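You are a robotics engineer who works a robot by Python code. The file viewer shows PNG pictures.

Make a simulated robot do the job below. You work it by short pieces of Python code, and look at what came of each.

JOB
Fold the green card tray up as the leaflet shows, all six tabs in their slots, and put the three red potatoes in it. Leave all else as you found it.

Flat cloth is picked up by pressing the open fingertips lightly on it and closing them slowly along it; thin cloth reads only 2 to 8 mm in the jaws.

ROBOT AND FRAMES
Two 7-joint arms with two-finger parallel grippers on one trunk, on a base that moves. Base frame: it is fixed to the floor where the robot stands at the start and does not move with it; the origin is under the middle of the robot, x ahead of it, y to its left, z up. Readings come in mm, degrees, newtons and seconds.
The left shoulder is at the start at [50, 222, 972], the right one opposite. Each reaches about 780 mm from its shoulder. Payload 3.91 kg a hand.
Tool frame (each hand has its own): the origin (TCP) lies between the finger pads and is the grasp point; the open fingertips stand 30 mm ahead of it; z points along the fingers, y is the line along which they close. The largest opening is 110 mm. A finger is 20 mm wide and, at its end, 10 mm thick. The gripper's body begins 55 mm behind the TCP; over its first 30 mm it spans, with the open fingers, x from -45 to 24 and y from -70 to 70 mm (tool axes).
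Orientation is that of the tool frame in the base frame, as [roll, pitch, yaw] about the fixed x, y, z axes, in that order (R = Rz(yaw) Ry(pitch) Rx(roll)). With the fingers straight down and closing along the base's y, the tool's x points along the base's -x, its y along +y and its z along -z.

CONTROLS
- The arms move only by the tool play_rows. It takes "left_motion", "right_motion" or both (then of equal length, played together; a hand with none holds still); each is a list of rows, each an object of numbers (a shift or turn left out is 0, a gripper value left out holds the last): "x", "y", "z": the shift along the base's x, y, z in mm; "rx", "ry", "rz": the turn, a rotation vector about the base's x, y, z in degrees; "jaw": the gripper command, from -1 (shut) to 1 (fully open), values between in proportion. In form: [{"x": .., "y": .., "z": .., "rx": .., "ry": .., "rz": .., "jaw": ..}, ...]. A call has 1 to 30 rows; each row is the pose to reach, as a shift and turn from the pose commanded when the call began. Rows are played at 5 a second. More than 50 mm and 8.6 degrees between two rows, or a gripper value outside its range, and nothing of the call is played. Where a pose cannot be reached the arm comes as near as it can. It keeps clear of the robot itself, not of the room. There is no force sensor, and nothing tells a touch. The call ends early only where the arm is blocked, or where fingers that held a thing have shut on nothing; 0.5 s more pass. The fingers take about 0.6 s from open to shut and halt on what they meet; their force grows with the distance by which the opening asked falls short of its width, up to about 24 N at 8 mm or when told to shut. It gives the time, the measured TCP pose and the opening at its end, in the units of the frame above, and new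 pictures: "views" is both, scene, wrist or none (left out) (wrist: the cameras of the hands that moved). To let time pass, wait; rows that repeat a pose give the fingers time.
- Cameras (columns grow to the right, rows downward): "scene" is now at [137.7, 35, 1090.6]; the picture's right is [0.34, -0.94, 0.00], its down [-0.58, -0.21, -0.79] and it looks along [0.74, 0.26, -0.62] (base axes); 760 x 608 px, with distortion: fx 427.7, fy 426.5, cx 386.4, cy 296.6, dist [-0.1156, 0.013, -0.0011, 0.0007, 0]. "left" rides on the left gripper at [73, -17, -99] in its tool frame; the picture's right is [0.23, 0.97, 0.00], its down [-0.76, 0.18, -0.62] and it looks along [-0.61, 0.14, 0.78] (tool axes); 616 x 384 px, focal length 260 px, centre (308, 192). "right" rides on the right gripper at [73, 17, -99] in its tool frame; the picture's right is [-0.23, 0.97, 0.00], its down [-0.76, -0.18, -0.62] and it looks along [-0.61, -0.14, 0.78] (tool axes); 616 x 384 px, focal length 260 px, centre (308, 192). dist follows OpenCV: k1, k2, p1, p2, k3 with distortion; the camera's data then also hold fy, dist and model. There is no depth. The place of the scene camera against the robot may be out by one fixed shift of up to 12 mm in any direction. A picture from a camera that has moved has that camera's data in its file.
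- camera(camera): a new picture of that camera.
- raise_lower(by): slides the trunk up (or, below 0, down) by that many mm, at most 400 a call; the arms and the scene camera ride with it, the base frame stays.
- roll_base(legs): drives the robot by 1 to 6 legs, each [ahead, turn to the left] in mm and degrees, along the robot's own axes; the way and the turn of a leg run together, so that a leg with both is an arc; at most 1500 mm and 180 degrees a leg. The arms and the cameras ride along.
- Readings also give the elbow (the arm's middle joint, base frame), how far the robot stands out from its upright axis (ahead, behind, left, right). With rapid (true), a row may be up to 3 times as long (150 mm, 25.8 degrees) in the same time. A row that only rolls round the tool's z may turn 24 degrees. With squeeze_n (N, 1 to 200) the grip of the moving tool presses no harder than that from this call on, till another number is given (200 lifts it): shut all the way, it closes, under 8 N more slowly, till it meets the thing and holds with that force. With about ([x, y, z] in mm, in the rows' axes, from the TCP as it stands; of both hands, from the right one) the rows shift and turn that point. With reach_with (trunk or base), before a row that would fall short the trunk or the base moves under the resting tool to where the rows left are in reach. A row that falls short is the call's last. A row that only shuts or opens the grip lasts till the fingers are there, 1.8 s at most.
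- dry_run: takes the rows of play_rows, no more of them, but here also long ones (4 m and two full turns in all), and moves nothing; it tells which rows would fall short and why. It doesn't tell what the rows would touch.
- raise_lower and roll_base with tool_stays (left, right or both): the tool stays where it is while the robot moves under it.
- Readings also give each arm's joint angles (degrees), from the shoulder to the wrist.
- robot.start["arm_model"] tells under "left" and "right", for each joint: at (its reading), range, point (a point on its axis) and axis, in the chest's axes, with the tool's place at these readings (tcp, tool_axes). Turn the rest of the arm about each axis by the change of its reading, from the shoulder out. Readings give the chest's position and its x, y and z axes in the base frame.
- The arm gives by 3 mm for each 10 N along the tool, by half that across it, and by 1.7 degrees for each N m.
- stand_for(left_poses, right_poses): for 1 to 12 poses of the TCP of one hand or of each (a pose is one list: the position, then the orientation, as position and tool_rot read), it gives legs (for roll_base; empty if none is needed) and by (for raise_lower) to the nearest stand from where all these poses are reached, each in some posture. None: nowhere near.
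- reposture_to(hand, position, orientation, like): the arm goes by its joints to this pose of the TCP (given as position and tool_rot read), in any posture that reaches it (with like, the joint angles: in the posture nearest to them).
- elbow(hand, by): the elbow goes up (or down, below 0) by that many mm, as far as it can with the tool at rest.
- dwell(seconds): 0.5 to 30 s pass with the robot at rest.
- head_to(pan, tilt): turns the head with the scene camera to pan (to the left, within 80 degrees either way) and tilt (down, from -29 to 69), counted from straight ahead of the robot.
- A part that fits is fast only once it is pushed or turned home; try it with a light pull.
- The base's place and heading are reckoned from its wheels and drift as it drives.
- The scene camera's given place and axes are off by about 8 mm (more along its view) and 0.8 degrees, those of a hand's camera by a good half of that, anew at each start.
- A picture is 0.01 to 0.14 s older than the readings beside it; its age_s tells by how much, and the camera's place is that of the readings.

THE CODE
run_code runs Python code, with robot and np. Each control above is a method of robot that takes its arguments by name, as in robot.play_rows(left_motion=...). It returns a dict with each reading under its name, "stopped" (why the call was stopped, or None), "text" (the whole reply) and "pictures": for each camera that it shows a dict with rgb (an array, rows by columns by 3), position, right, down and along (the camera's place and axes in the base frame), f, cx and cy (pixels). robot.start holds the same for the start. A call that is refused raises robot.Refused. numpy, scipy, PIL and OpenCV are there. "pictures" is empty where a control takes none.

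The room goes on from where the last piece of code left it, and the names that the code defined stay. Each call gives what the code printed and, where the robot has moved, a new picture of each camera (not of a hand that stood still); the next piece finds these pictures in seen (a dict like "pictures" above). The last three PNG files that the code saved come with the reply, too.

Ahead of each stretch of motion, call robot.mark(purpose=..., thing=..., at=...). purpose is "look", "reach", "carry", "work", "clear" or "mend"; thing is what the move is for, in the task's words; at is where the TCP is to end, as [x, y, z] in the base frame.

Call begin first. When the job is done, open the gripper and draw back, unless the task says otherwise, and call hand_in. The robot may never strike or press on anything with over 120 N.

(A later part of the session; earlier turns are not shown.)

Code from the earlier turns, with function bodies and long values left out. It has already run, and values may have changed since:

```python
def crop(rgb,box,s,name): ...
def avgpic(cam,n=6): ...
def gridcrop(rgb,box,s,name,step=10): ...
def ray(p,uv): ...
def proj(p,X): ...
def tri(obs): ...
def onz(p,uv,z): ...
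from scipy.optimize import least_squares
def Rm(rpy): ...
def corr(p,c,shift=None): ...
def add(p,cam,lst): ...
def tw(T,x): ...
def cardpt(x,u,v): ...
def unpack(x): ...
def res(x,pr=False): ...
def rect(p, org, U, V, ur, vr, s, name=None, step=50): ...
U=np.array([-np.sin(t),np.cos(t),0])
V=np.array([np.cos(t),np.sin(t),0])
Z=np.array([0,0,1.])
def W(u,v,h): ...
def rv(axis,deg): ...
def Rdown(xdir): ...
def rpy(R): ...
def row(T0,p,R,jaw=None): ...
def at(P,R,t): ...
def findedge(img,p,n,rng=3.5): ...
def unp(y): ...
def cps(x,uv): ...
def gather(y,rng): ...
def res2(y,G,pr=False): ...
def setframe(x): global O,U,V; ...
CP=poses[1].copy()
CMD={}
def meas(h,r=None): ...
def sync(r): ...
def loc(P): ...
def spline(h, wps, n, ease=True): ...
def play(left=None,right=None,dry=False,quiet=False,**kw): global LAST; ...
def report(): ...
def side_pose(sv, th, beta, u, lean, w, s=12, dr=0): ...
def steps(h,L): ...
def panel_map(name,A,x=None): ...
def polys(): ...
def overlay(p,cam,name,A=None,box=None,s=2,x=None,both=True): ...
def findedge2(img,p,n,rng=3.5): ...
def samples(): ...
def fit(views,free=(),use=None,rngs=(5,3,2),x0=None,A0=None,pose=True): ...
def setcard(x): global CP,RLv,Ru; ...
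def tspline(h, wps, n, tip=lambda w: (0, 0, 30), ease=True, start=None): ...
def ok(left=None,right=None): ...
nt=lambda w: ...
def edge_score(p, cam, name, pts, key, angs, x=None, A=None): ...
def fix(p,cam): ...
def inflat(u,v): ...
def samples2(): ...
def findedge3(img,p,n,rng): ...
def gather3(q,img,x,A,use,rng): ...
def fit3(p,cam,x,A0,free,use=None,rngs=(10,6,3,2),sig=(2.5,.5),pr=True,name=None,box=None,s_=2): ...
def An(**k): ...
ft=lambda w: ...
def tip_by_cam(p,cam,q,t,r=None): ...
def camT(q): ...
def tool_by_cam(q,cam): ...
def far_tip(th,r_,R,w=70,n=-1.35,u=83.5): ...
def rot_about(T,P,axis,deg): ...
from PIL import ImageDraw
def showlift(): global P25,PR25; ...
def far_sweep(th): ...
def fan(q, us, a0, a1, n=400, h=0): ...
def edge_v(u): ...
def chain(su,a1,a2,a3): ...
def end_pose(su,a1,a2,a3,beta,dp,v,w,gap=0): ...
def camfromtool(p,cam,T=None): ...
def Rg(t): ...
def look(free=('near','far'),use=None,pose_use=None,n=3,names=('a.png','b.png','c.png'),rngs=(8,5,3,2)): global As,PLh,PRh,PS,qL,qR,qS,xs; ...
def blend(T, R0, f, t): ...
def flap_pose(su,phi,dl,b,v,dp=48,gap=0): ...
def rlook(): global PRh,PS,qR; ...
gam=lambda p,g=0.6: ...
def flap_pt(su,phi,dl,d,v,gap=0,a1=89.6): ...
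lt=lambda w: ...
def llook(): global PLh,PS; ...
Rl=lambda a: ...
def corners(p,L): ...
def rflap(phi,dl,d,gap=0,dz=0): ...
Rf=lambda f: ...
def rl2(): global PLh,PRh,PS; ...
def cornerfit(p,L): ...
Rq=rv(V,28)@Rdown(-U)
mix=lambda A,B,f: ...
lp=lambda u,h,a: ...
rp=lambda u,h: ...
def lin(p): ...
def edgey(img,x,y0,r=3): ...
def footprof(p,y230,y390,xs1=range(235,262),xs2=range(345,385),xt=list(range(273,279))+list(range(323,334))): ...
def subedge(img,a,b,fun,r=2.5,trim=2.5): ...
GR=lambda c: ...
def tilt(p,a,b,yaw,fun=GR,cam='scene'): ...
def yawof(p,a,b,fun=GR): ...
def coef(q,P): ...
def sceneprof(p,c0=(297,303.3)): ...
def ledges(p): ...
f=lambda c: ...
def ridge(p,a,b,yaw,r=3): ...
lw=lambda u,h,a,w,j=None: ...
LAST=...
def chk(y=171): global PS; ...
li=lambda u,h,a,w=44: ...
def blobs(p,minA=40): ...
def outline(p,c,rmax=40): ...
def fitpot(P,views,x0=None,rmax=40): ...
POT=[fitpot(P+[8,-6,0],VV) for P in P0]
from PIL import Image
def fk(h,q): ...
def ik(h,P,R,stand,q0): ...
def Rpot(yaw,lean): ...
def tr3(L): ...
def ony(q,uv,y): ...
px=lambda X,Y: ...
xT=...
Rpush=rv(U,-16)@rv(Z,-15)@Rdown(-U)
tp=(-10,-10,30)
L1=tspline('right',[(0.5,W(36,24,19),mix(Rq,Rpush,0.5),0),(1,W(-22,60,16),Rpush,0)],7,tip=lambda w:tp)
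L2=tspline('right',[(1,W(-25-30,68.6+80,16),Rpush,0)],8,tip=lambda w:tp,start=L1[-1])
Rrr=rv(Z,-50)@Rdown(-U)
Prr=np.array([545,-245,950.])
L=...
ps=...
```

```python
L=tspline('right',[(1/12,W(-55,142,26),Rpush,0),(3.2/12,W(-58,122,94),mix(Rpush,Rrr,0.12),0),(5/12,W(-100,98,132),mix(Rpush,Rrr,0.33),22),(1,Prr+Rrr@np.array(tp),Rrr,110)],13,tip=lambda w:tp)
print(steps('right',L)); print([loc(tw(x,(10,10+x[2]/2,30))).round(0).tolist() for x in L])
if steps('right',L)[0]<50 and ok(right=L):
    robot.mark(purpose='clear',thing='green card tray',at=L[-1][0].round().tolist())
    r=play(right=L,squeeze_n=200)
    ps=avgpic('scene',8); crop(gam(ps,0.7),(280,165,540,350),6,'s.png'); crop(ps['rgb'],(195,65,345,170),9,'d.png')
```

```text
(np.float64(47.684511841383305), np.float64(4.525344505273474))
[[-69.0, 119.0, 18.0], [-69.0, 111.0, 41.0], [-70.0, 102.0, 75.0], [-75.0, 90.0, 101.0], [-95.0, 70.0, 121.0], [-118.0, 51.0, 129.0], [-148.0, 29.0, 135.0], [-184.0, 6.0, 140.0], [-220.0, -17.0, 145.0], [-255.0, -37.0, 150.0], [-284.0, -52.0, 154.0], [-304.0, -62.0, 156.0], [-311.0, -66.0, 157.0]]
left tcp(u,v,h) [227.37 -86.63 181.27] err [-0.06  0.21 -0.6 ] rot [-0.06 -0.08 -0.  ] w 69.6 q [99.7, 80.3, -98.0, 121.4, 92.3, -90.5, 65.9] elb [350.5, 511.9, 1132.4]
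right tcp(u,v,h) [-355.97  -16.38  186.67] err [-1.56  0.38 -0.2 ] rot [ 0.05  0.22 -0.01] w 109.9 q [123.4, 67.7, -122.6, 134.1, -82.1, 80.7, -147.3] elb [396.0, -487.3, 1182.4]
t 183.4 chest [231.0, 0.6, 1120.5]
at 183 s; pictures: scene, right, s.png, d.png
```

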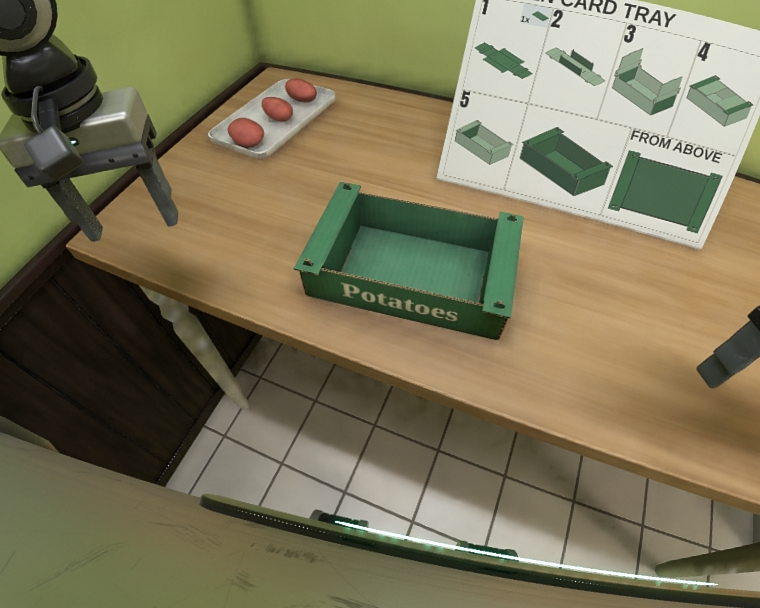

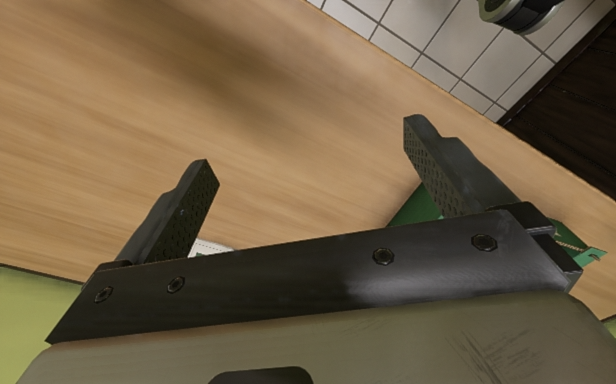

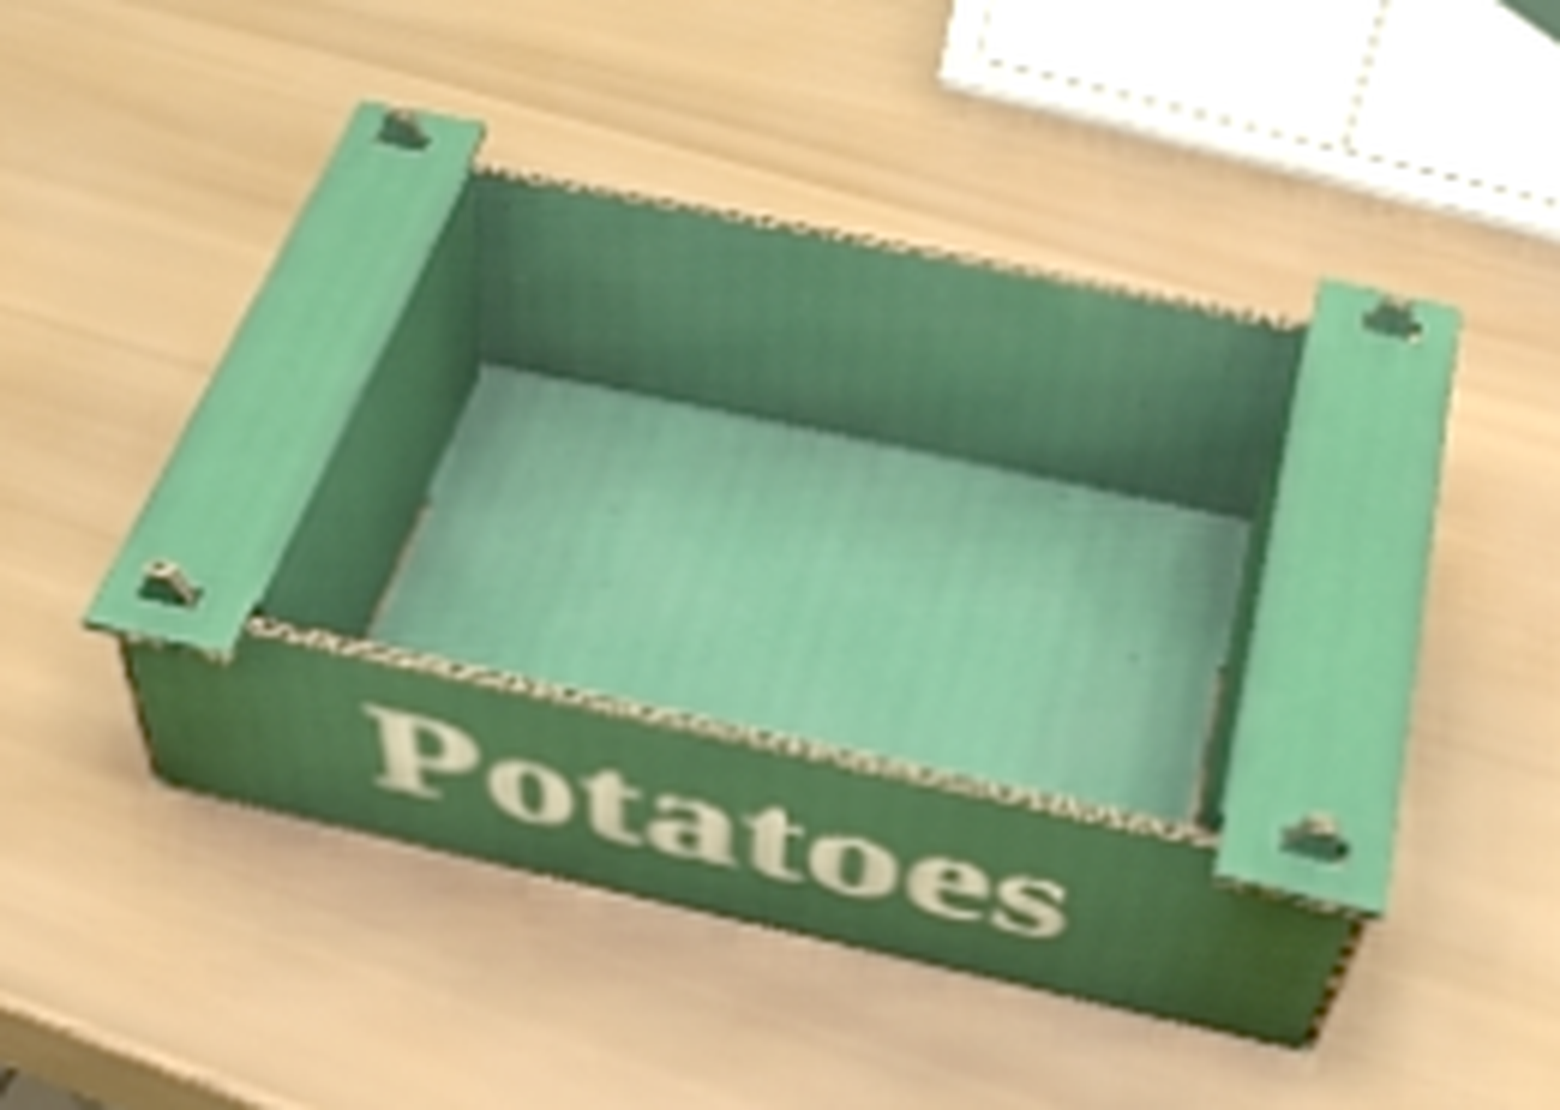

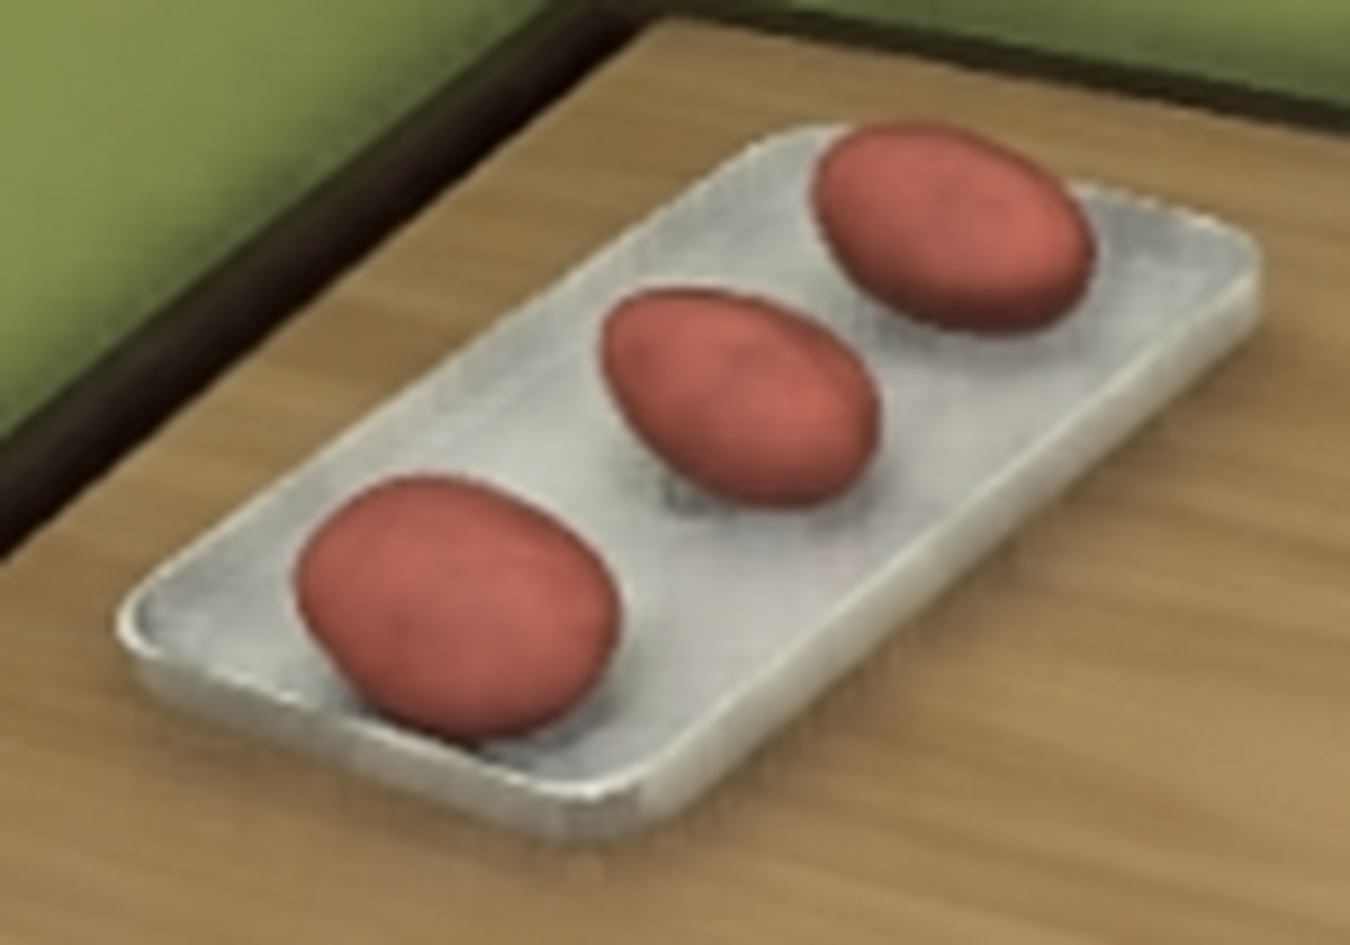

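```python
px=lambda X,Y:(280+X/6-0.42,165+Y/6-0.42)
xT=cornerfit(ps,[('Lno',px(83,618),66),('Lfo',px(358,100),66),('Lni',px(232,650),66),('Lfi',px(485,121),66),('Rno',px(1386,908),66),('Rfo',px(1462,308),66),('Rni',px(1216,872),66),('Rfi',px(1319,279),66)])
setcard(xT); PSbefore=ps; CPbefore=CP.copy()
def Rpot(yaw,lean,side=0):
    d=np.array([np.cos(np.radians(yaw)),np.sin(np.radians(yaw)),0]); R=Rdown(-d)
    return rv(d,-side)@rv(np.cross(Z,d),-lean)@R   # side>0: fingers point toward yaw-90
print(Rpot(90,0,15)[:,2])
q0=np.array(LAST['left_joint angles'])
for stand in [(375,-7,-22,1060),(375,-4,-15,1060),(377,27,-22,1060),(375,-4,-15,1120),(375,-7,-20,1120)]:
    print(stand)
    for x,lean,side in zip(POT,(5,10,16),(-8,5,16)):
        R=Rpot(x[6],lean,side); qq,e,el,wr=ik('left',np.array(x[:3])-R[:,2]*20,R,stand,q0); print('  pick',qq.round(0),round(e,1),el.round(0),wr.round(0))
    for u,v,yaw,z in ((50,0,0,800),(50,0,0,880),(-45,25,80,800),(-45,-25,80,800),(45,-25,80,800),(0,0,40,880)):
        R=Rpot(yaw,3); qq,e,el,wr=ik('left',W(u,v,z-763),R,stand,q0); print('  put',u,v,yaw,qq.round(0),round(e,1),el.round(0),wr.round(0))
```

```text
pose [696.08  65.43  -4.07] d [-21.98  76.42] 6.222725377304731 {'Lno': [-0.9, -0.0], 'Lfo': [-0.5, -0.2], 'Lni': [-0.4, 0.3], 'Lfi': [0.3, 0.3], 'Rno': [0.8, 0.2], 'Rfo': [0.4, -0.2], 'Rni': [0.2, -0.2], 'Rfi': [0.2, -0.1]}
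[ 0.26 -0.   -0.97]
(375, -7, -22, 1060)
  pick [  90.   80. -105.   72.   87.  -81.   66.] 0.0 [ 680.  422. 1055.] [957. 377. 987.]
  pick [  87.   71. -102.   61.   89.  -68.   68.] 0.0 [ 713.  394. 1050.] [993. 361. 987.]
  pick [  84.   62. -100.   48.   87.  -57.   75.] 0.0 [ 745.  356. 1039.] [1025.  337.  976.]
  put 50 0 0 [ 113.   65. -135.  144.   74.  -69.  100.] 8.1 [ 726.  377. 1099.] [700. 112. 988.]
  put 50 0 0 [ 135.   65. -136.  144.   98.  -75.   92.] 16.5 [ 702.  386. 1147.] [ 711.  108. 1071.]
  put -45 25 80 [  39.   39.  -51.  130.   61. -115.  172.] 8.8 [720. 284. 881.] [721.  15. 987.]
  put -45 -25 80 [  29.   40.  -48.  139.   56. -115.  172.] 27.9 [690. 298. 858.] [680.  36. 979.]
  put 45 -25 80 [  27.   58.  -43.  144.   66. -111.  172.] 15.6 [679. 373. 913.] [691.  93. 986.]
  put 0 0 40 [100.  58. -97. 144.  92. -89. 147.] 0.0 [ 756.  339. 1087.] [ 688.   59. 1070.]
(375, -4, -15, 1060)
  pick [  89.   67. -104.   66.   88.  -82.   66.] 0.0 [ 679.  421. 1053.] [957. 377. 987.]
  pick [  86.   58. -100.   53.   89.  -69.   67.] 0.0 [ 711.  387. 1044.] [993. 361. 987.]
  pick [ 83.  47. -98.  37.  88. -58.  70.] 0.0 [ 742.  339. 1031.] [1025.  337.  976.]
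  put 50 0 0 [  85.   61. -103.  141.   72.  -81.   96.] 0.0 [ 700.  399. 1042.] [690. 115. 990.]
  put 50 0 0 [ 99.  62. -97. 143.  90. -88.  95.] 0.0 [ 696.  404. 1082.] [ 690.  115. 1070.]
  put -45 25 80 [ 128.    9. -147.  122.  114.  -36.  172.] 9.9 [ 725.  171. 1229.] [727.   6. 993.]
  put -45 -25 80 [ 134.   -0. -147.  128.  124.  -30.  172.] 22.8 [ 695.  128. 1256.] [683.  -3. 999.]
  put 45 -25 80 [  38.   52.  -55.  143.   64. -110.  172.] 0.0 [665. 380. 913.] [673. 102. 990.]
  put 0 0 40 [ 99.  48. -97. 137.  92. -88. 144.] 0.0 [ 740.  342. 1091.] [ 688.   59. 1070.]
(377, 27, -22, 1060)
  pick [  91.   79. -105.   77.   86.  -82.   72.] 0.0 [ 687.  452. 1056.] [957. 377. 987.]
  pick [  88.   70. -102.   66.   87.  -69.   75.] 0.0 [ 719.  424. 1051.] [993. 361. 987.]
  pick [  85.   61. -100.   54.   83.  -58.   82.] 0.0 [ 749.  387. 1041.] [1025.  337.  976.]
  put 50 0 0 [  84.   63. -104.  144.   70.  -82.  105.] 0.0 [ 743.  395. 1039.] [690. 115. 990.]
  put 50 0 0 [ 135.   53. -135.  144.   99.  -67.  101.] 7.8 [ 726.  375. 1183.] [ 699.  110. 1070.]
  put -45 25 80 [ 128.   13. -147.  121.  118.  -39.  172.] 21.3 [ 751.  174. 1226.] [738.   1. 995.]
  put -45 -25 80 [ 136.   -1. -147.  128.  132.  -30.  172.] 32.5 [ 703.  116. 1261.] [ 683.  -13. 1003.]
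  put 45 -25 80 [  25.   49.  -42.  144.   60. -115.  172.] 11.5 [680. 377. 880.] [683. 108. 985.]
  put 0 0 40 [ 99.  49. -97. 140.  93. -88. 152.] 0.0 [ 779.  332. 1092.] [ 688.   59. 1070.]
(375, -4, -15, 1120)
  pick [  81.   64. -105.   61.   89.  -73.   65.] 0.0 [ 689.  409. 1091.] [957. 377. 987.]
  pick [  78.   54. -100.   47.   91.  -62.   65.] 0.0 [ 719.  372. 1077.] [993. 361. 987.]
  pick [ 75.  41. -96.  25.  92. -52.  65.] 0.0 [ 749.  311. 1056.] [1025.  337.  976.]
  put 50 0 0 [  75.   59. -107.  135.   60.  -76.   97.] 0.0 [ 702.  392. 1071.] [690. 115. 990.]
  put 50 0 0 [  88.   62. -102.  142.   76.  -83.   96.] 0.0 [ 699.  401. 1112.] [ 690.  115. 1070.]
  put -45 25 80 [  40.   32.  -63.  120.   51. -108.  167.] 0.0 [688. 289. 925.] [716.   9. 990.]
  put -45 -25 80 [  32.   29.  -61.  128.   45. -114.  171.] 0.0 [659. 286. 897.] [666.  13. 990.]
  put 45 -25 80 [  24.   50.  -53.  137.   49. -106.  164.] 0.0 [629. 383. 940.] [673. 102. 990.]
  put 0 0 40 [ 86.  47. -98. 136.  78. -87. 145.] 0.0 [ 742.  341. 1102.] [ 688.   59. 1070.]
(375, -7, -20, 1120)
  pick [  82.   73. -107.   65.   90.  -72.   66.] 0.0 [ 692.  410. 1099.] [957. 377. 987.]
  pick [  78.   64. -102.   53.   92.  -60.   66.] 0.0 [ 722.  379. 1086.] [993. 361. 987.]
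  pick [ 75.  53. -98.  37.  91. -50.  71.] 0.0 [ 752.  333. 1067.] [1025.  337.  976.]
  put 50 0 0 [  75.   66. -109.  139.   57.  -75.   99.] 0.0 [ 711.  389. 1078.] [690. 115. 990.]
  put 50 0 0 [ 118.   62. -135.  144.   80.  -69.   99.] 6.8 [ 717.  378. 1179.] [ 698.  112. 1069.]
  put -45 25 80 [  34.   37.  -57.  124.   50. -110.  168.] 0.0 [694. 288. 920.] [716.   9. 990.]
  put -45 -25 80 [  26.   34.  -56.  132.   43. -115.  172.] 1.2 [664. 286. 894.] [667.  14. 989.]
  put 45 -25 80 [  13.   54.  -43.  141.   47. -106.  164.] 0.0 [629. 383. 940.] [673. 102. 990.]
  put 0 0 40 [ 86.  55. -99. 141.  77. -87. 147.] 0.0 [ 753.  338. 1103.] [ 688.   59. 1070.]
at 183 s; pictures: none, as the robot has not moved
```

```python
robot.mark(purpose='reach',thing='red potatoes',at=[806,233,945])
r=robot.roll_base(legs=[[95,0],[55,-15]]); LAST=r; sync(r); print(r['text'])
ps=avgpic('scene',8); pl=avgpic('left',8)
Image.fromarray(ps['rgb']).resize((1520,1216),Image.LANCZOS).save('s.png'); Image.fromarray(pl['rgb']).resize((1232,768),Image.LANCZOS).save('l.png')
```

```text
time: 185.6
left_position: [808.8, 229.3, 944.2]
left_tool_rot: [-180.0, -0.1, -170.2]
left_width: 69.6
left_joint angles: [99.7, 80.4, -97.9, 121.4, 92.3, -90.5, 65.9]
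left_elbow: [634.3, 456.8, 1126.1]
right_position: [619.6, -329.2, 949.8]
right_tool_rot: [179.9, -0.1, -165.8]
right_width: 109.9
right_joint angles: [123.3, 67.6, -122.6, 134.0, -82.1, 80.7, -147.2]
right_elbow: [411.4, -522.1, 1180.6]
trunk travel left (down, up): [-363.0, 119.0]
robot x, y, heading: [382.4, -7.6, -15.2]
stands out: [397.0, 293.0, 575.0, 558.0]
chest position: [382.3, -5.0, 1121.2]
chest axes: [[0.9647, -0.2635, 0.0], [0.2635, 0.9647, 0.0002], [-0.0001, -0.0002, 1.0]]
head pan, tilt: [12.0, 54.9]
at 186 s; pictures: scene, right, left, s.png, l.png
```

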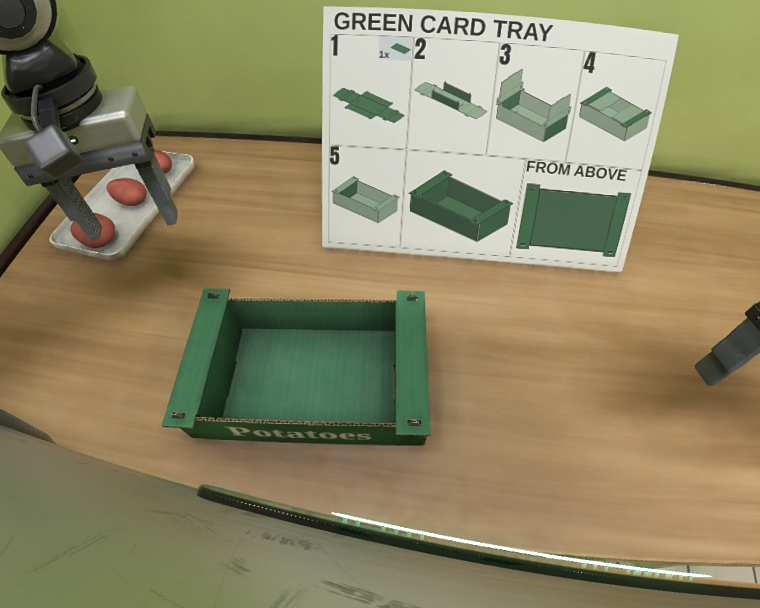

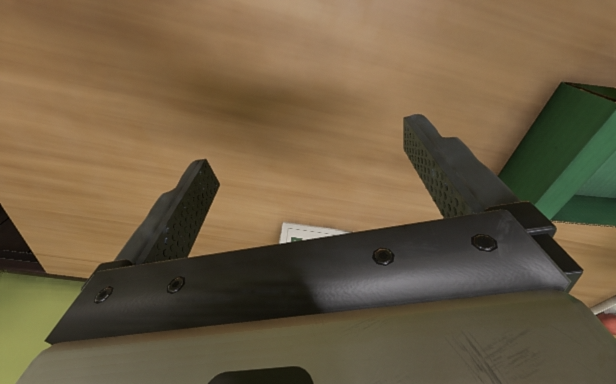

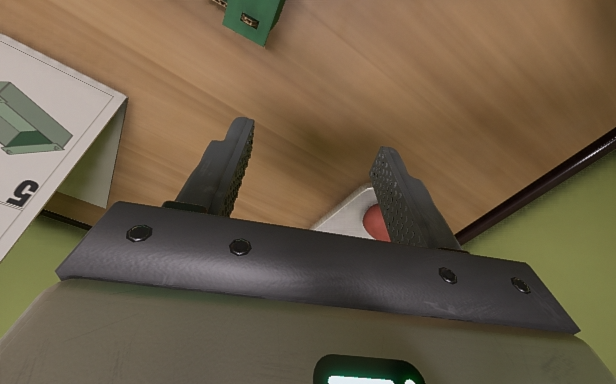

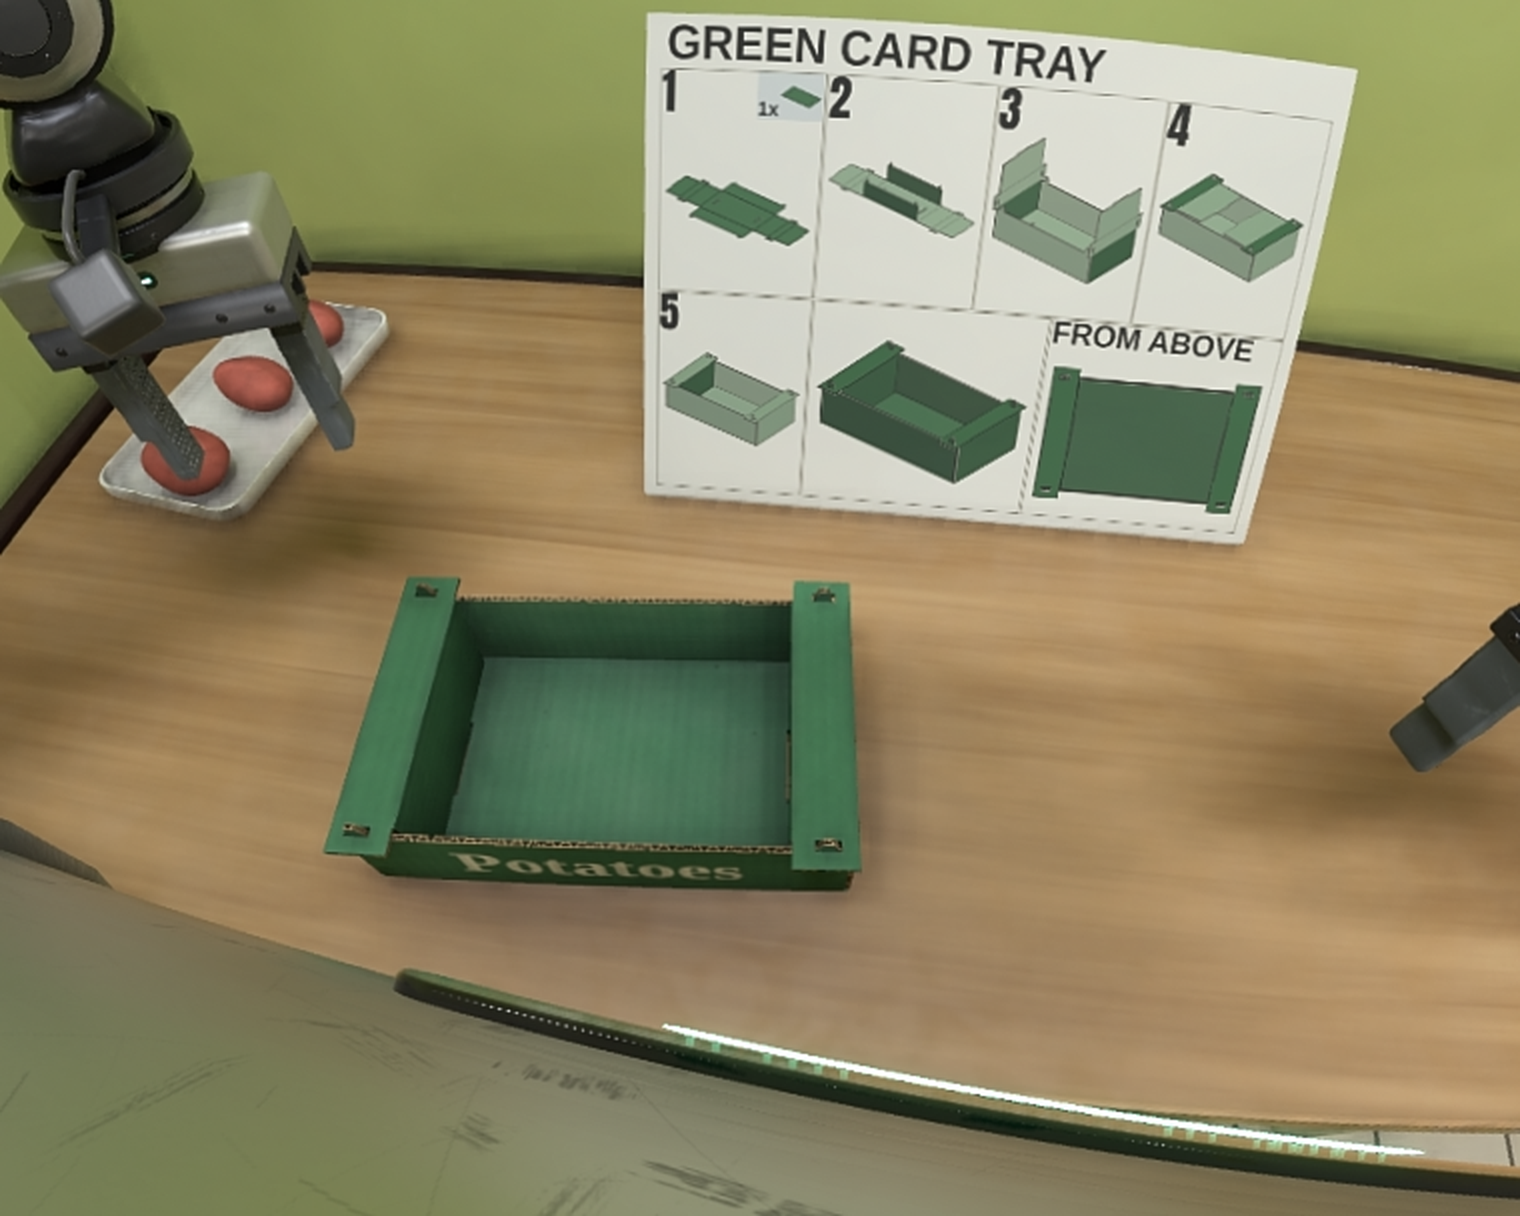

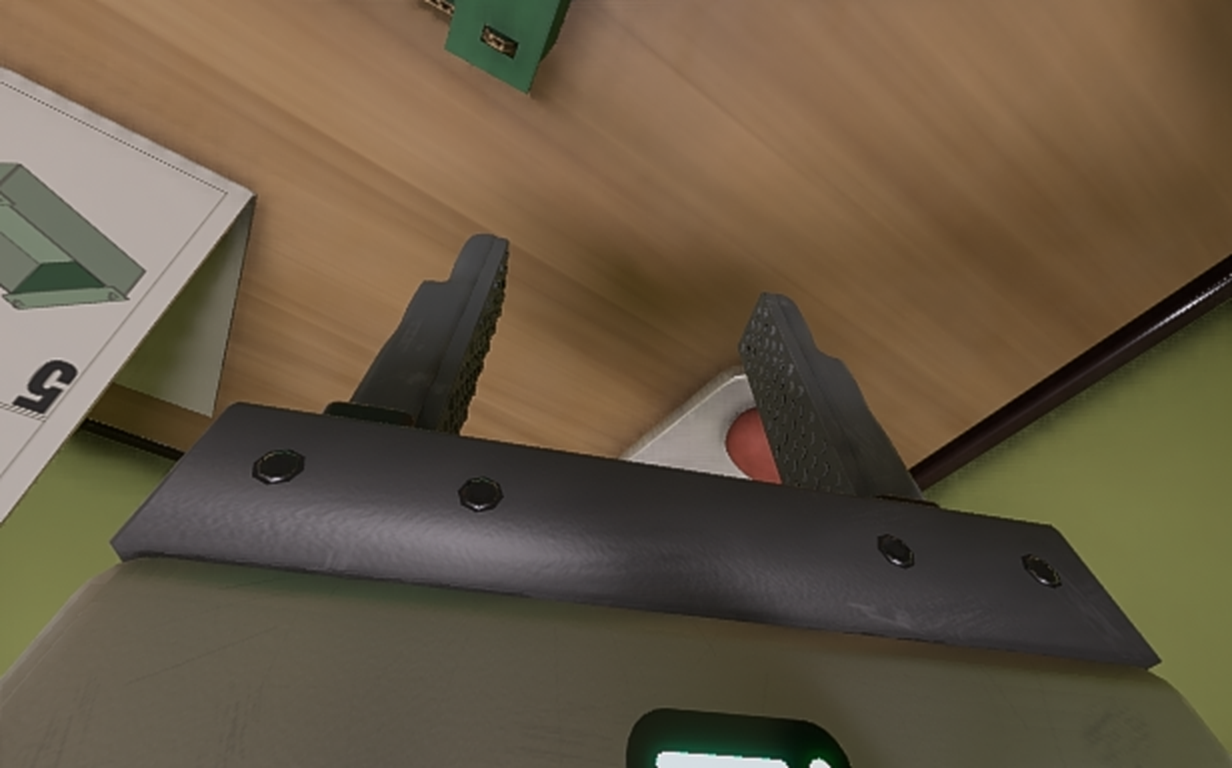

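```python
PSn=ps; PLn=pl
px=lambda X,Y:(X/2-0.25,Y/2-0.25)
xT=cornerfit(ps,[('Lno',px(324,852),66),('Lfo',px(407,577),66),('Lni',px(387,855),66),('Lfi',px(459,577),66),('Rno',px(862,869),66),('Rfo',px(850,583),66),('Rni',px(792,867),66),('Rfi',px(794,582),66)])
setcard(xT)
R1=Rpot(52,5,-8); C1=np.array(POT[0][:3])
Pa=C1-R1[:,2]*(20+62)
L=spline('left',[(0.55,0.42*CMD['left'][0]+0.58*Pa+[0,0,12],mix(CMD['left'][1],R1,0.6),80),(1,Pa,R1,86)],9)
print(steps('left',L))
if steps('left',L)[0]<50 and steps('left',L)[1]<8.6 and ok(left=L):
    robot.mark(purpose='reach',thing='red potato',at=(C1-R1[:,2]*22).round().tolist())
    r=play(left=L)
    ps=avgpic('scene',8); pl=avgpic('left',8); PSa1=ps; PLa1=pl
    Image.fromarray(pl['rgb']).resize((1232,768),Image.LANCZOS).save('l.png'); crop(ps['rgb'],(20,110,220,280),7,'s.png')
```

```text
pose [698.49  60.96  -4.64] d [-4.29  2.72] -0.5679009576583649 {'Lno': [-0.9, -0.4], 'Lfo': [-0.3, 0.3], 'Lni': [-0.9, -0.1], 'Lfi': [0.3, 0.7], 'Rno': [0.5, -0.2], 'Rfo': [0.4, -0.4], 'Rni': [0.7, 0.4], 'Rfi': [0.1, -0.1]}
(np.float64(35.03130263693167), np.float64(6.795465345155578))
left tcp(u,v,h) [354.46 223.38  97.47] err [-0.28 -0.07 -0.57] rot [ 0.11  0.14 -0.39] w 86.9 q [89.0, 68.3, -103.6, 68.7, 87.2, -81.9, 68.0] elb [681.1, 423.7, 1116.9]
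right tcp(u,v,h) [-395.36  -47.08  186.67] err [-0.1   0.01  0.  ] rot [-0.03 -0.09  0.  ] w 109.9 q [123.3, 67.6, -122.6, 134.0, -82.1, 80.7, -147.3] elb [411.4, -522.1, 1180.6]
t 187.8 chest [382.6, -5.0, 1120.9]
at 188 s; pictures: scene, left, l.png, s.png
```

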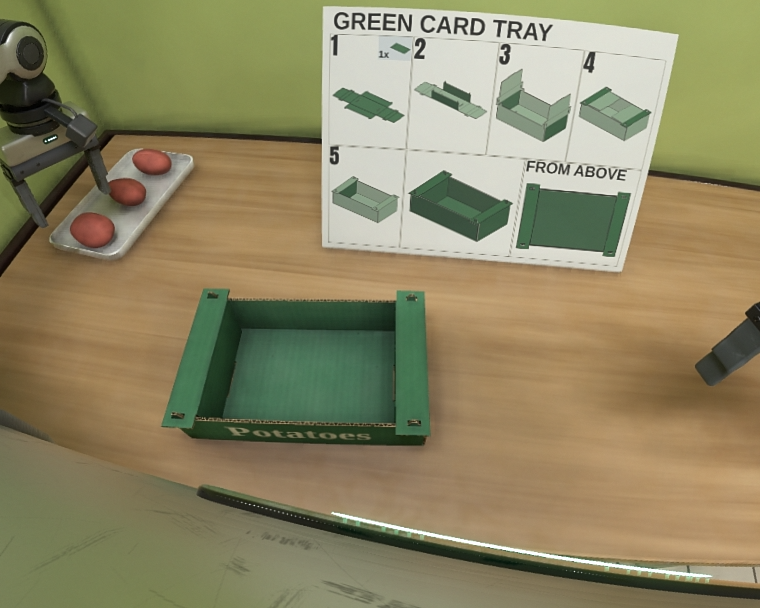

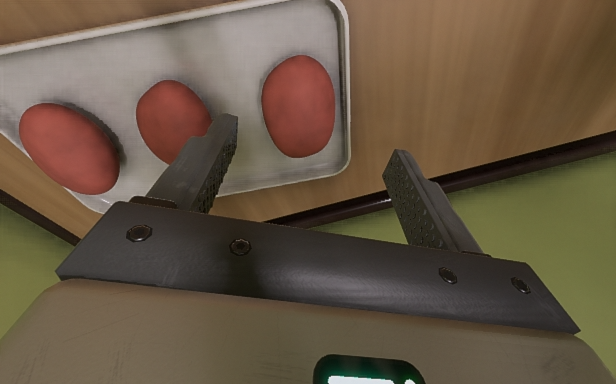

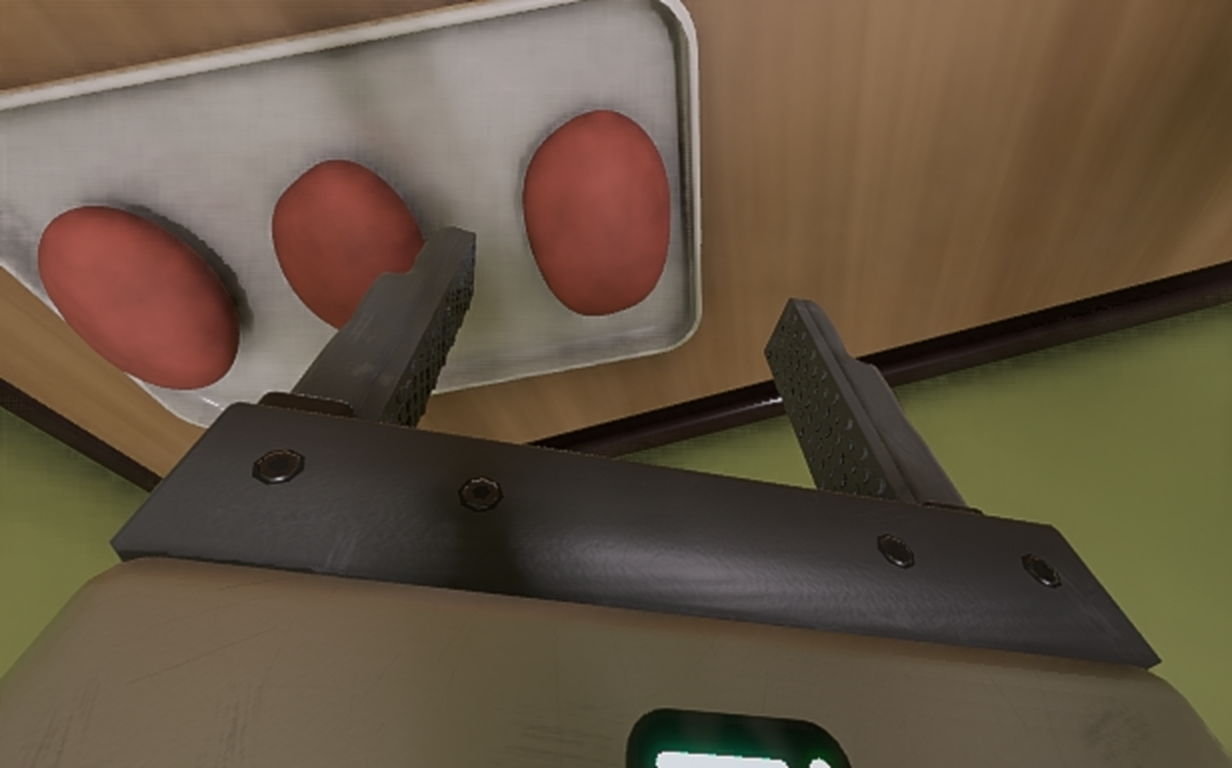

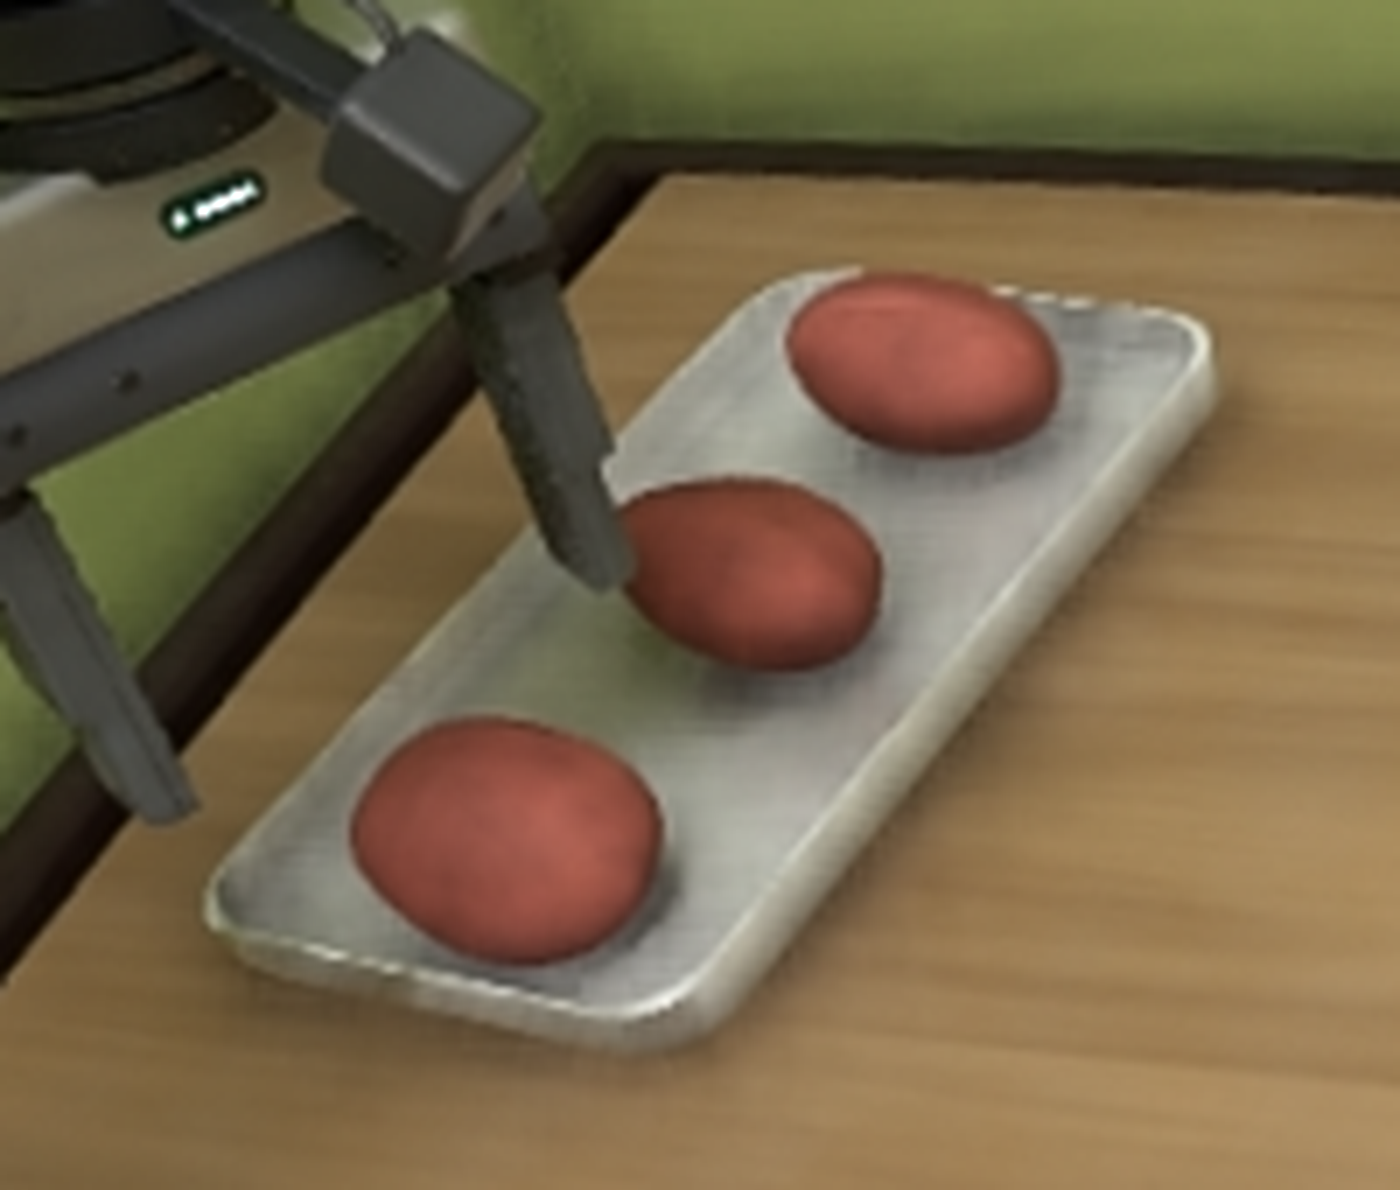

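```python
def fitpot2(x0,views,zb=764,wz=0.3):
    G=[]
    for p,cam,wt,rm in views:
        q=fix(p,cam); c=proj(q,np.array(x0[:3])[None])[0]
        if not(3<c[0]<p['rgb'].shape[1]-3 and 3<c[1]<p['rgb'].shape[0]-3): continue
        o=outline(p,c,rm)
        if len(o)>8: G.append((np.array(q['position']),np.array([ray(q,x)[1] for x in o]),wt))
    def rs(x):
        M=np.diag(1/x[3:6])@rv(Z,x[6]).T; r=[]
        for o,D,wt in G:
            a=M@(x[:3]-o); d=D@M.T; d/=np.linalg.norm(d,axis=1)[:,None]; r.append((np.linalg.norm(a-(d@a)[:,None]*d,axis=1)-1)*22*wt)
        return np.r_[np.concatenate(r),(x[2]-x[5]-zb)*wz]
    s=least_squares(rs,np.array(x0,float),loss='cauchy'); print(s.x.round(1),'n',[len(g[1]) for g in G],'med',np.median(np.abs(s.fun)).round(2),'bottom',round(s.x[2]-s.x[5],1)); return s.x
POT2=[fitpot2(x,[(PLa1,'left',1,90),(PSa1,'scene',1,40)]) for x in POT]
qL=fix(PLa1,'left'); qS=fix(PSa1,'scene')
pl_=lambda X,Y:(X/2-0.25,Y/2-0.25); ps_=lambda X,Y:(20+X/7-0.43,110+Y/7-0.43)
# rim top centre line points: side id: near end, right side, left side, far end
OBS=[(qL,pl_(696,80),'n'),(qL,pl_(698,200),'n'),(qL,pl_(699,290),'n'),(qL,pl_(20,104),'r'),(qL,pl_(300,50),'r'),(qL,pl_(520,10),'r'),(qL,pl_(450,389),'l'),(qL,pl_(640,355),'l'),(qL,pl_(10,271),'f'),(qL,pl_(150,393),'f'),
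 (qS,ps_(280,940),'n'),(qS,ps_(560,1005),'n'),(qS,ps_(760,905),'r'),(qS,ps_(1150,420),'r'),(qS,ps_(270,812),'l'),(qS,ps_(700,350),'l'),(qS,ps_(1050,298),'f'),(qS,ps_(1130,305),'f')]
def rs(x):
    a=np.array([np.cos(np.radians(x[2])),np.sin(np.radians(x[2]))]); b=np.array([-a[1],a[0]]); r=[]
    for q,uv,k in OBS:
        d=onz(q,uv,x[5])[:2]-x[:2]; r.append({'n':d@a+x[3],'f':d@a-x[3],'r':d@b+x[4],'l':d@b-x[4]}[k])
    return r
s=least_squares(rs,[1025,385,-20,120,66,775]); DISH=s.x; print('dish',DISH.round(1),np.round(s.fun,1))
da=np.array([np.cos(np.radians(DISH[2])),np.sin(np.radians(DISH[2])),0]); db=np.cross(Z,da)
dl=lambda P:np.array([(P[:2]-DISH[:2])@da[:2],(P[:2]-DISH[:2])@db[:2],P[2]])
for x in POT2: print(dl(x[:3]).round(1))
T=meas('left'); w=LAST['left_width']
for c in [(10,-w/2,30),(-10,-w/2,30),(10,w/2,30),(10,w/2+10,30)]:
    a=proj(qS,tw(T,c)[None])[0]; b=proj(qL,tw(T,c)[None])[0]; print(c,((a-[20,110]+0.43)*7).round(0),((b+0.25)*2).round(0))
```

```text
[951.3 403.2 780.4  36.2  26.   23.9  64.8] n [36, 36] med 0.45 bottom 756.6
[ 18913727.7 -21325377.9       993.    -468806.8 -28504032.1       229.
      -138.4] n [36, 36] med 0.0 bottom 764.0
[1108.1  352.3  781.3   38.9   22.5   18.4   62.2] n [30, 36] med 0.58 bottom 762.9
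dish [1031.2  381.5  -17.7  118.4   68.   775.6] [-1.4 -1.  -0.4  0.8  0.9  1.5 -0.7 -0.1 -1.9 -1.8  2.   0.8 -1.7 -1.5
  0.6  0.2  1.2  2.4]
[-82.7  -3.7 780.4]
[ 24502235.8 -14564290.        993. ]
[ 82.1  -4.4 781.3]
(10, -43.45, 30) [601. 598.] [466. 229.]
(-10, -43.45, 30) [549. 558.] [463. 296.]
(10, 43.45, 30) [208. 806.] [781. 295.]
(10, 53.45, 30) [161. 832.] [814. 302.]
at 188 s; pictures: none, as the robot has not moved
```

```python
def ell_outline(q,x,n=90):
    Mi=rv(Z,x[6])@np.diag(x[3:6]); a=np.linalg.inv(Mi)@(np.array(q['position'])-x[:3]); D=np.linalg.norm(a); a/=D
    e1=np.cross(a,[0,0,1.]); e1/=np.linalg.norm(e1); e2=np.cross(a,e1); t=np.linspace(0,2*np.pi,n)
    S=a/D+np.sqrt(1-1/D**2)*(np.cos(t)[:,None]*e1+np.sin(t)[:,None]*e2); return proj(q,x[:3]+S@Mi.T)
def showfit(p,cam,xs,box,s,pts=()):
    q=fix(p,cam); im=Image.fromarray(p['rgb']).crop(box); im=im.resize((im.width*s,im.height*s),Image.BICUBIC); d=ImageDraw.Draw(im)
    for x,col in zip(xs,[(255,255,0),(0,255,255),(255,255,255)]):
        for a,b in ell_outline(q,np.array(x)): X,Y=(a-box[0]+.5)*s,(b-box[1]+.5)*s; d.ellipse([X-1,Y-1,X+1,Y+1],fill=col)
    for a,b in pts: X,Y=(a-box[0]+.5)*s,(b-box[1]+.5)*s; d.ellipse([X-2,Y-2,X+2,Y+2],fill=(0,0,255))
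    return np.array(im)
xb=fitpot2(POT2[0],[(PLa1,'left',1,90),(PSa1,'scene',1,40)],zb=763.5,wz=20)
a=showfit(PLa1,'left',[POT2[0],xb],(235,40,365,170),6,outline(PLa1,proj(qL,xb[None,:3])[0],90)); b=showfit(PSa1,'scene',[POT2[0],xb],(60,200,125,265),12,outline(PSa1,proj(qS,xb[None,:3])[0],40))
Image.fromarray(np.hstack([a,b])).save('f.png')
```

```text
[951.3 403.2 780.4  36.2  26.   24.   65.1] n [36, 36] med 0.44 bottom 756.5
at 188 s; pictures: f.png
```

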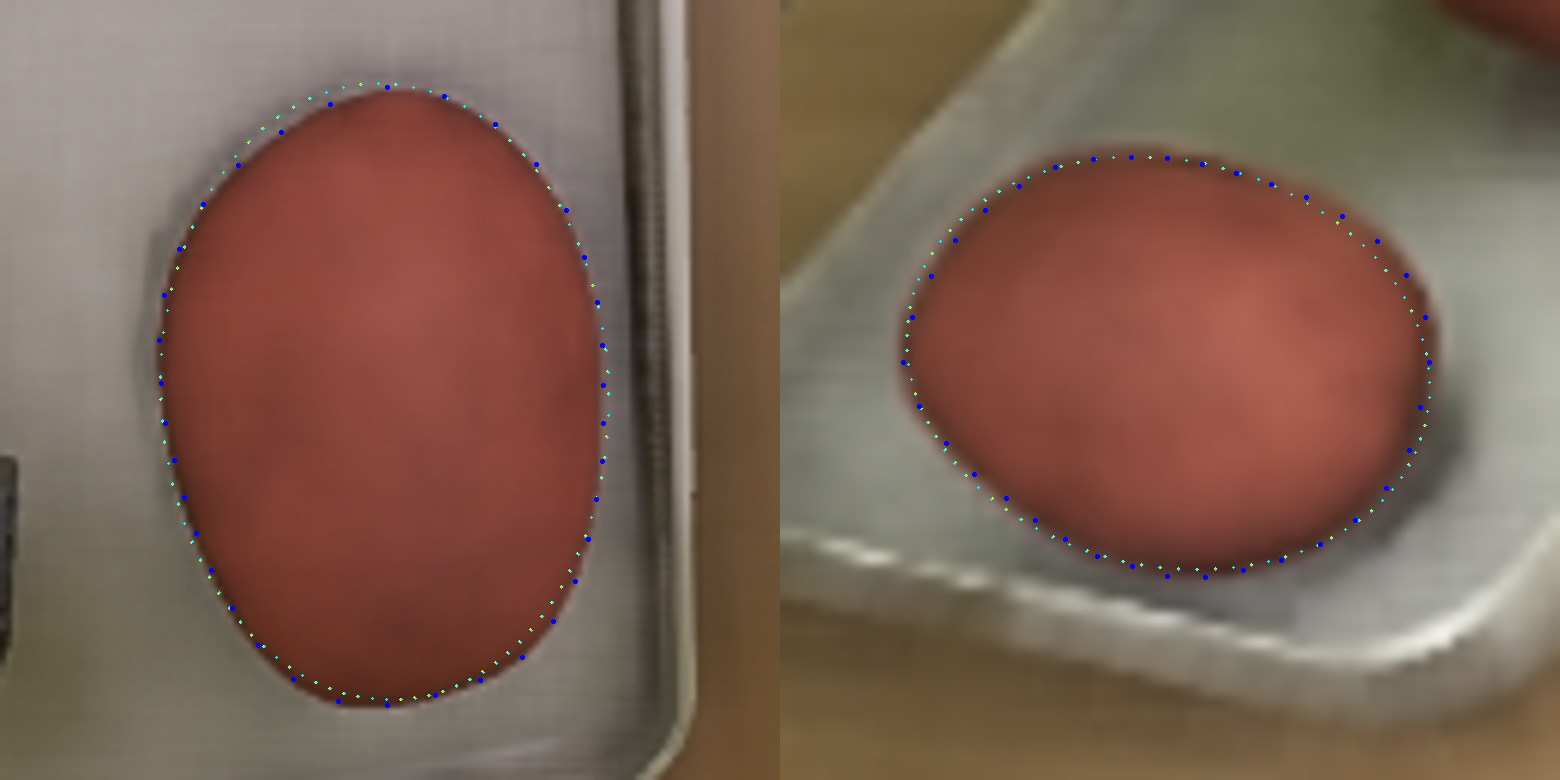

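```python
from scipy.optimize import differential_evolution
SZ=[(36.5,26),(37,23.5),(39,22.5)]; th=np.radians(np.arange(0,360,6)); DD_=np.stack([np.cos(th),np.sin(th)],1)
def shapes(u,v,y,ab):
    a=np.array([np.sin(np.radians(y)),np.cos(np.radians(y))]); b=np.array([a[1],-a[0]]); c=DD_@np.array([u,v]); A=DD_@a; B=DD_@b
    e=c+np.hypot(ab[0]*A,ab[1]*B); f=[c+s*(ab[1]+4+7.2)*B+10*abs(A)+7.2*abs(B) for s in(1,-1)]
    return [e]+f
def margin(x):
    S=[shapes(*x[3*i:3*i+3],SZ[i]) for i in range(3)]; m=[]
    for i in range(3):
        for s in S[i]:
            m+= [93-s[0],68.6-s[15],93-s[30],68.6-s[45]]
            for j in range(i): m.append(np.max(-np.roll(s,30)-S[j][0])+3)
    return min(m)
for lo,hi in ((-50,55),(0,55),(20,55)):
    s=differential_evolution(lambda x:-margin(x),[(-65,65),(-40,40),(lo,hi)]*3,seed=1,maxiter=150,popsize=12,tol=1e-3); print(lo,hi,round(-s.fun,1),s.x.round(0))
C1=np.array([951.2,403.0,782.0]); R1=Rpot(62,0,-9); G1=C1-R1[:,2]*22.3
for w in (68,52): print([dl(tw((G1,R1),c)).round(1).tolist() for c in [(10,w/2,30),(-10,w/2+10,30),(0,-w/2-10,30)]])
L=spline('left',[(0.5,G1-R1[:,2]*24,mix(CMD['left'][1],R1,0.85),72),(1,G1,R1,68)],5)
print(steps('left',L))
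if ok(left=L):
    robot.mark(purpose='reach',thing='red potato',at=G1.round().tolist())
    r=play(left=L)
    ps=avgpic('scene',8); pl=avgpic('left',8); PSg1=ps; PLg1=pl
    Image.fromarray(pl['rgb']).resize((1232,768),Image.LANCZOS).save('l.png'); crop(ps['rgb'],(20,110,220,280),7,'s.png')
```

```text
-50 55 8.0 [ -5. -27.  34.  43.  24.  -3. -44.  22.   1.]
0 55 7.5 [ -8. -28.  35.  46.  28.  36. -44.  22.   3.]
20 55 6.6 [ -4. -28.  34.  47.  29.  37. -49.  27.  42.]
[[-118.8, -7.5, 779.7], [-124.9, 14.0, 781.3], [-41.2, -11.4, 767.5]]
[[-111.0, -8.9, 778.5], [-117.1, 12.6, 780.0], [-48.9, -10.0, 768.8]]
(np.float64(17.87691451030737), np.float64(5.388363112411835))
left tcp(u,v,h) [358.11 228.71  40.67] err [-1.87  1.27 -0.23] rot [-0.04  0.09 -0.1 ] w 67.7 q [79.3, 60.8, -101.9, 52.5, 95.6, -78.4, 68.9] elb [709.6, 395.4, 1088.5]
right tcp(u,v,h) [-395.36  -47.08  186.67] err [-0.1   0.01  0.  ] rot [-0.03 -0.09  0.  ] w 109.9 q [123.3, 67.6, -122.6, 134.0, -82.1, 80.7, -147.3] elb [411.4, -522.1, 1180.6]
t 189.3 chest [382.6, -4.9, 1120.9]
at 189 s; pictures: scene, left, l.png, s.png
```

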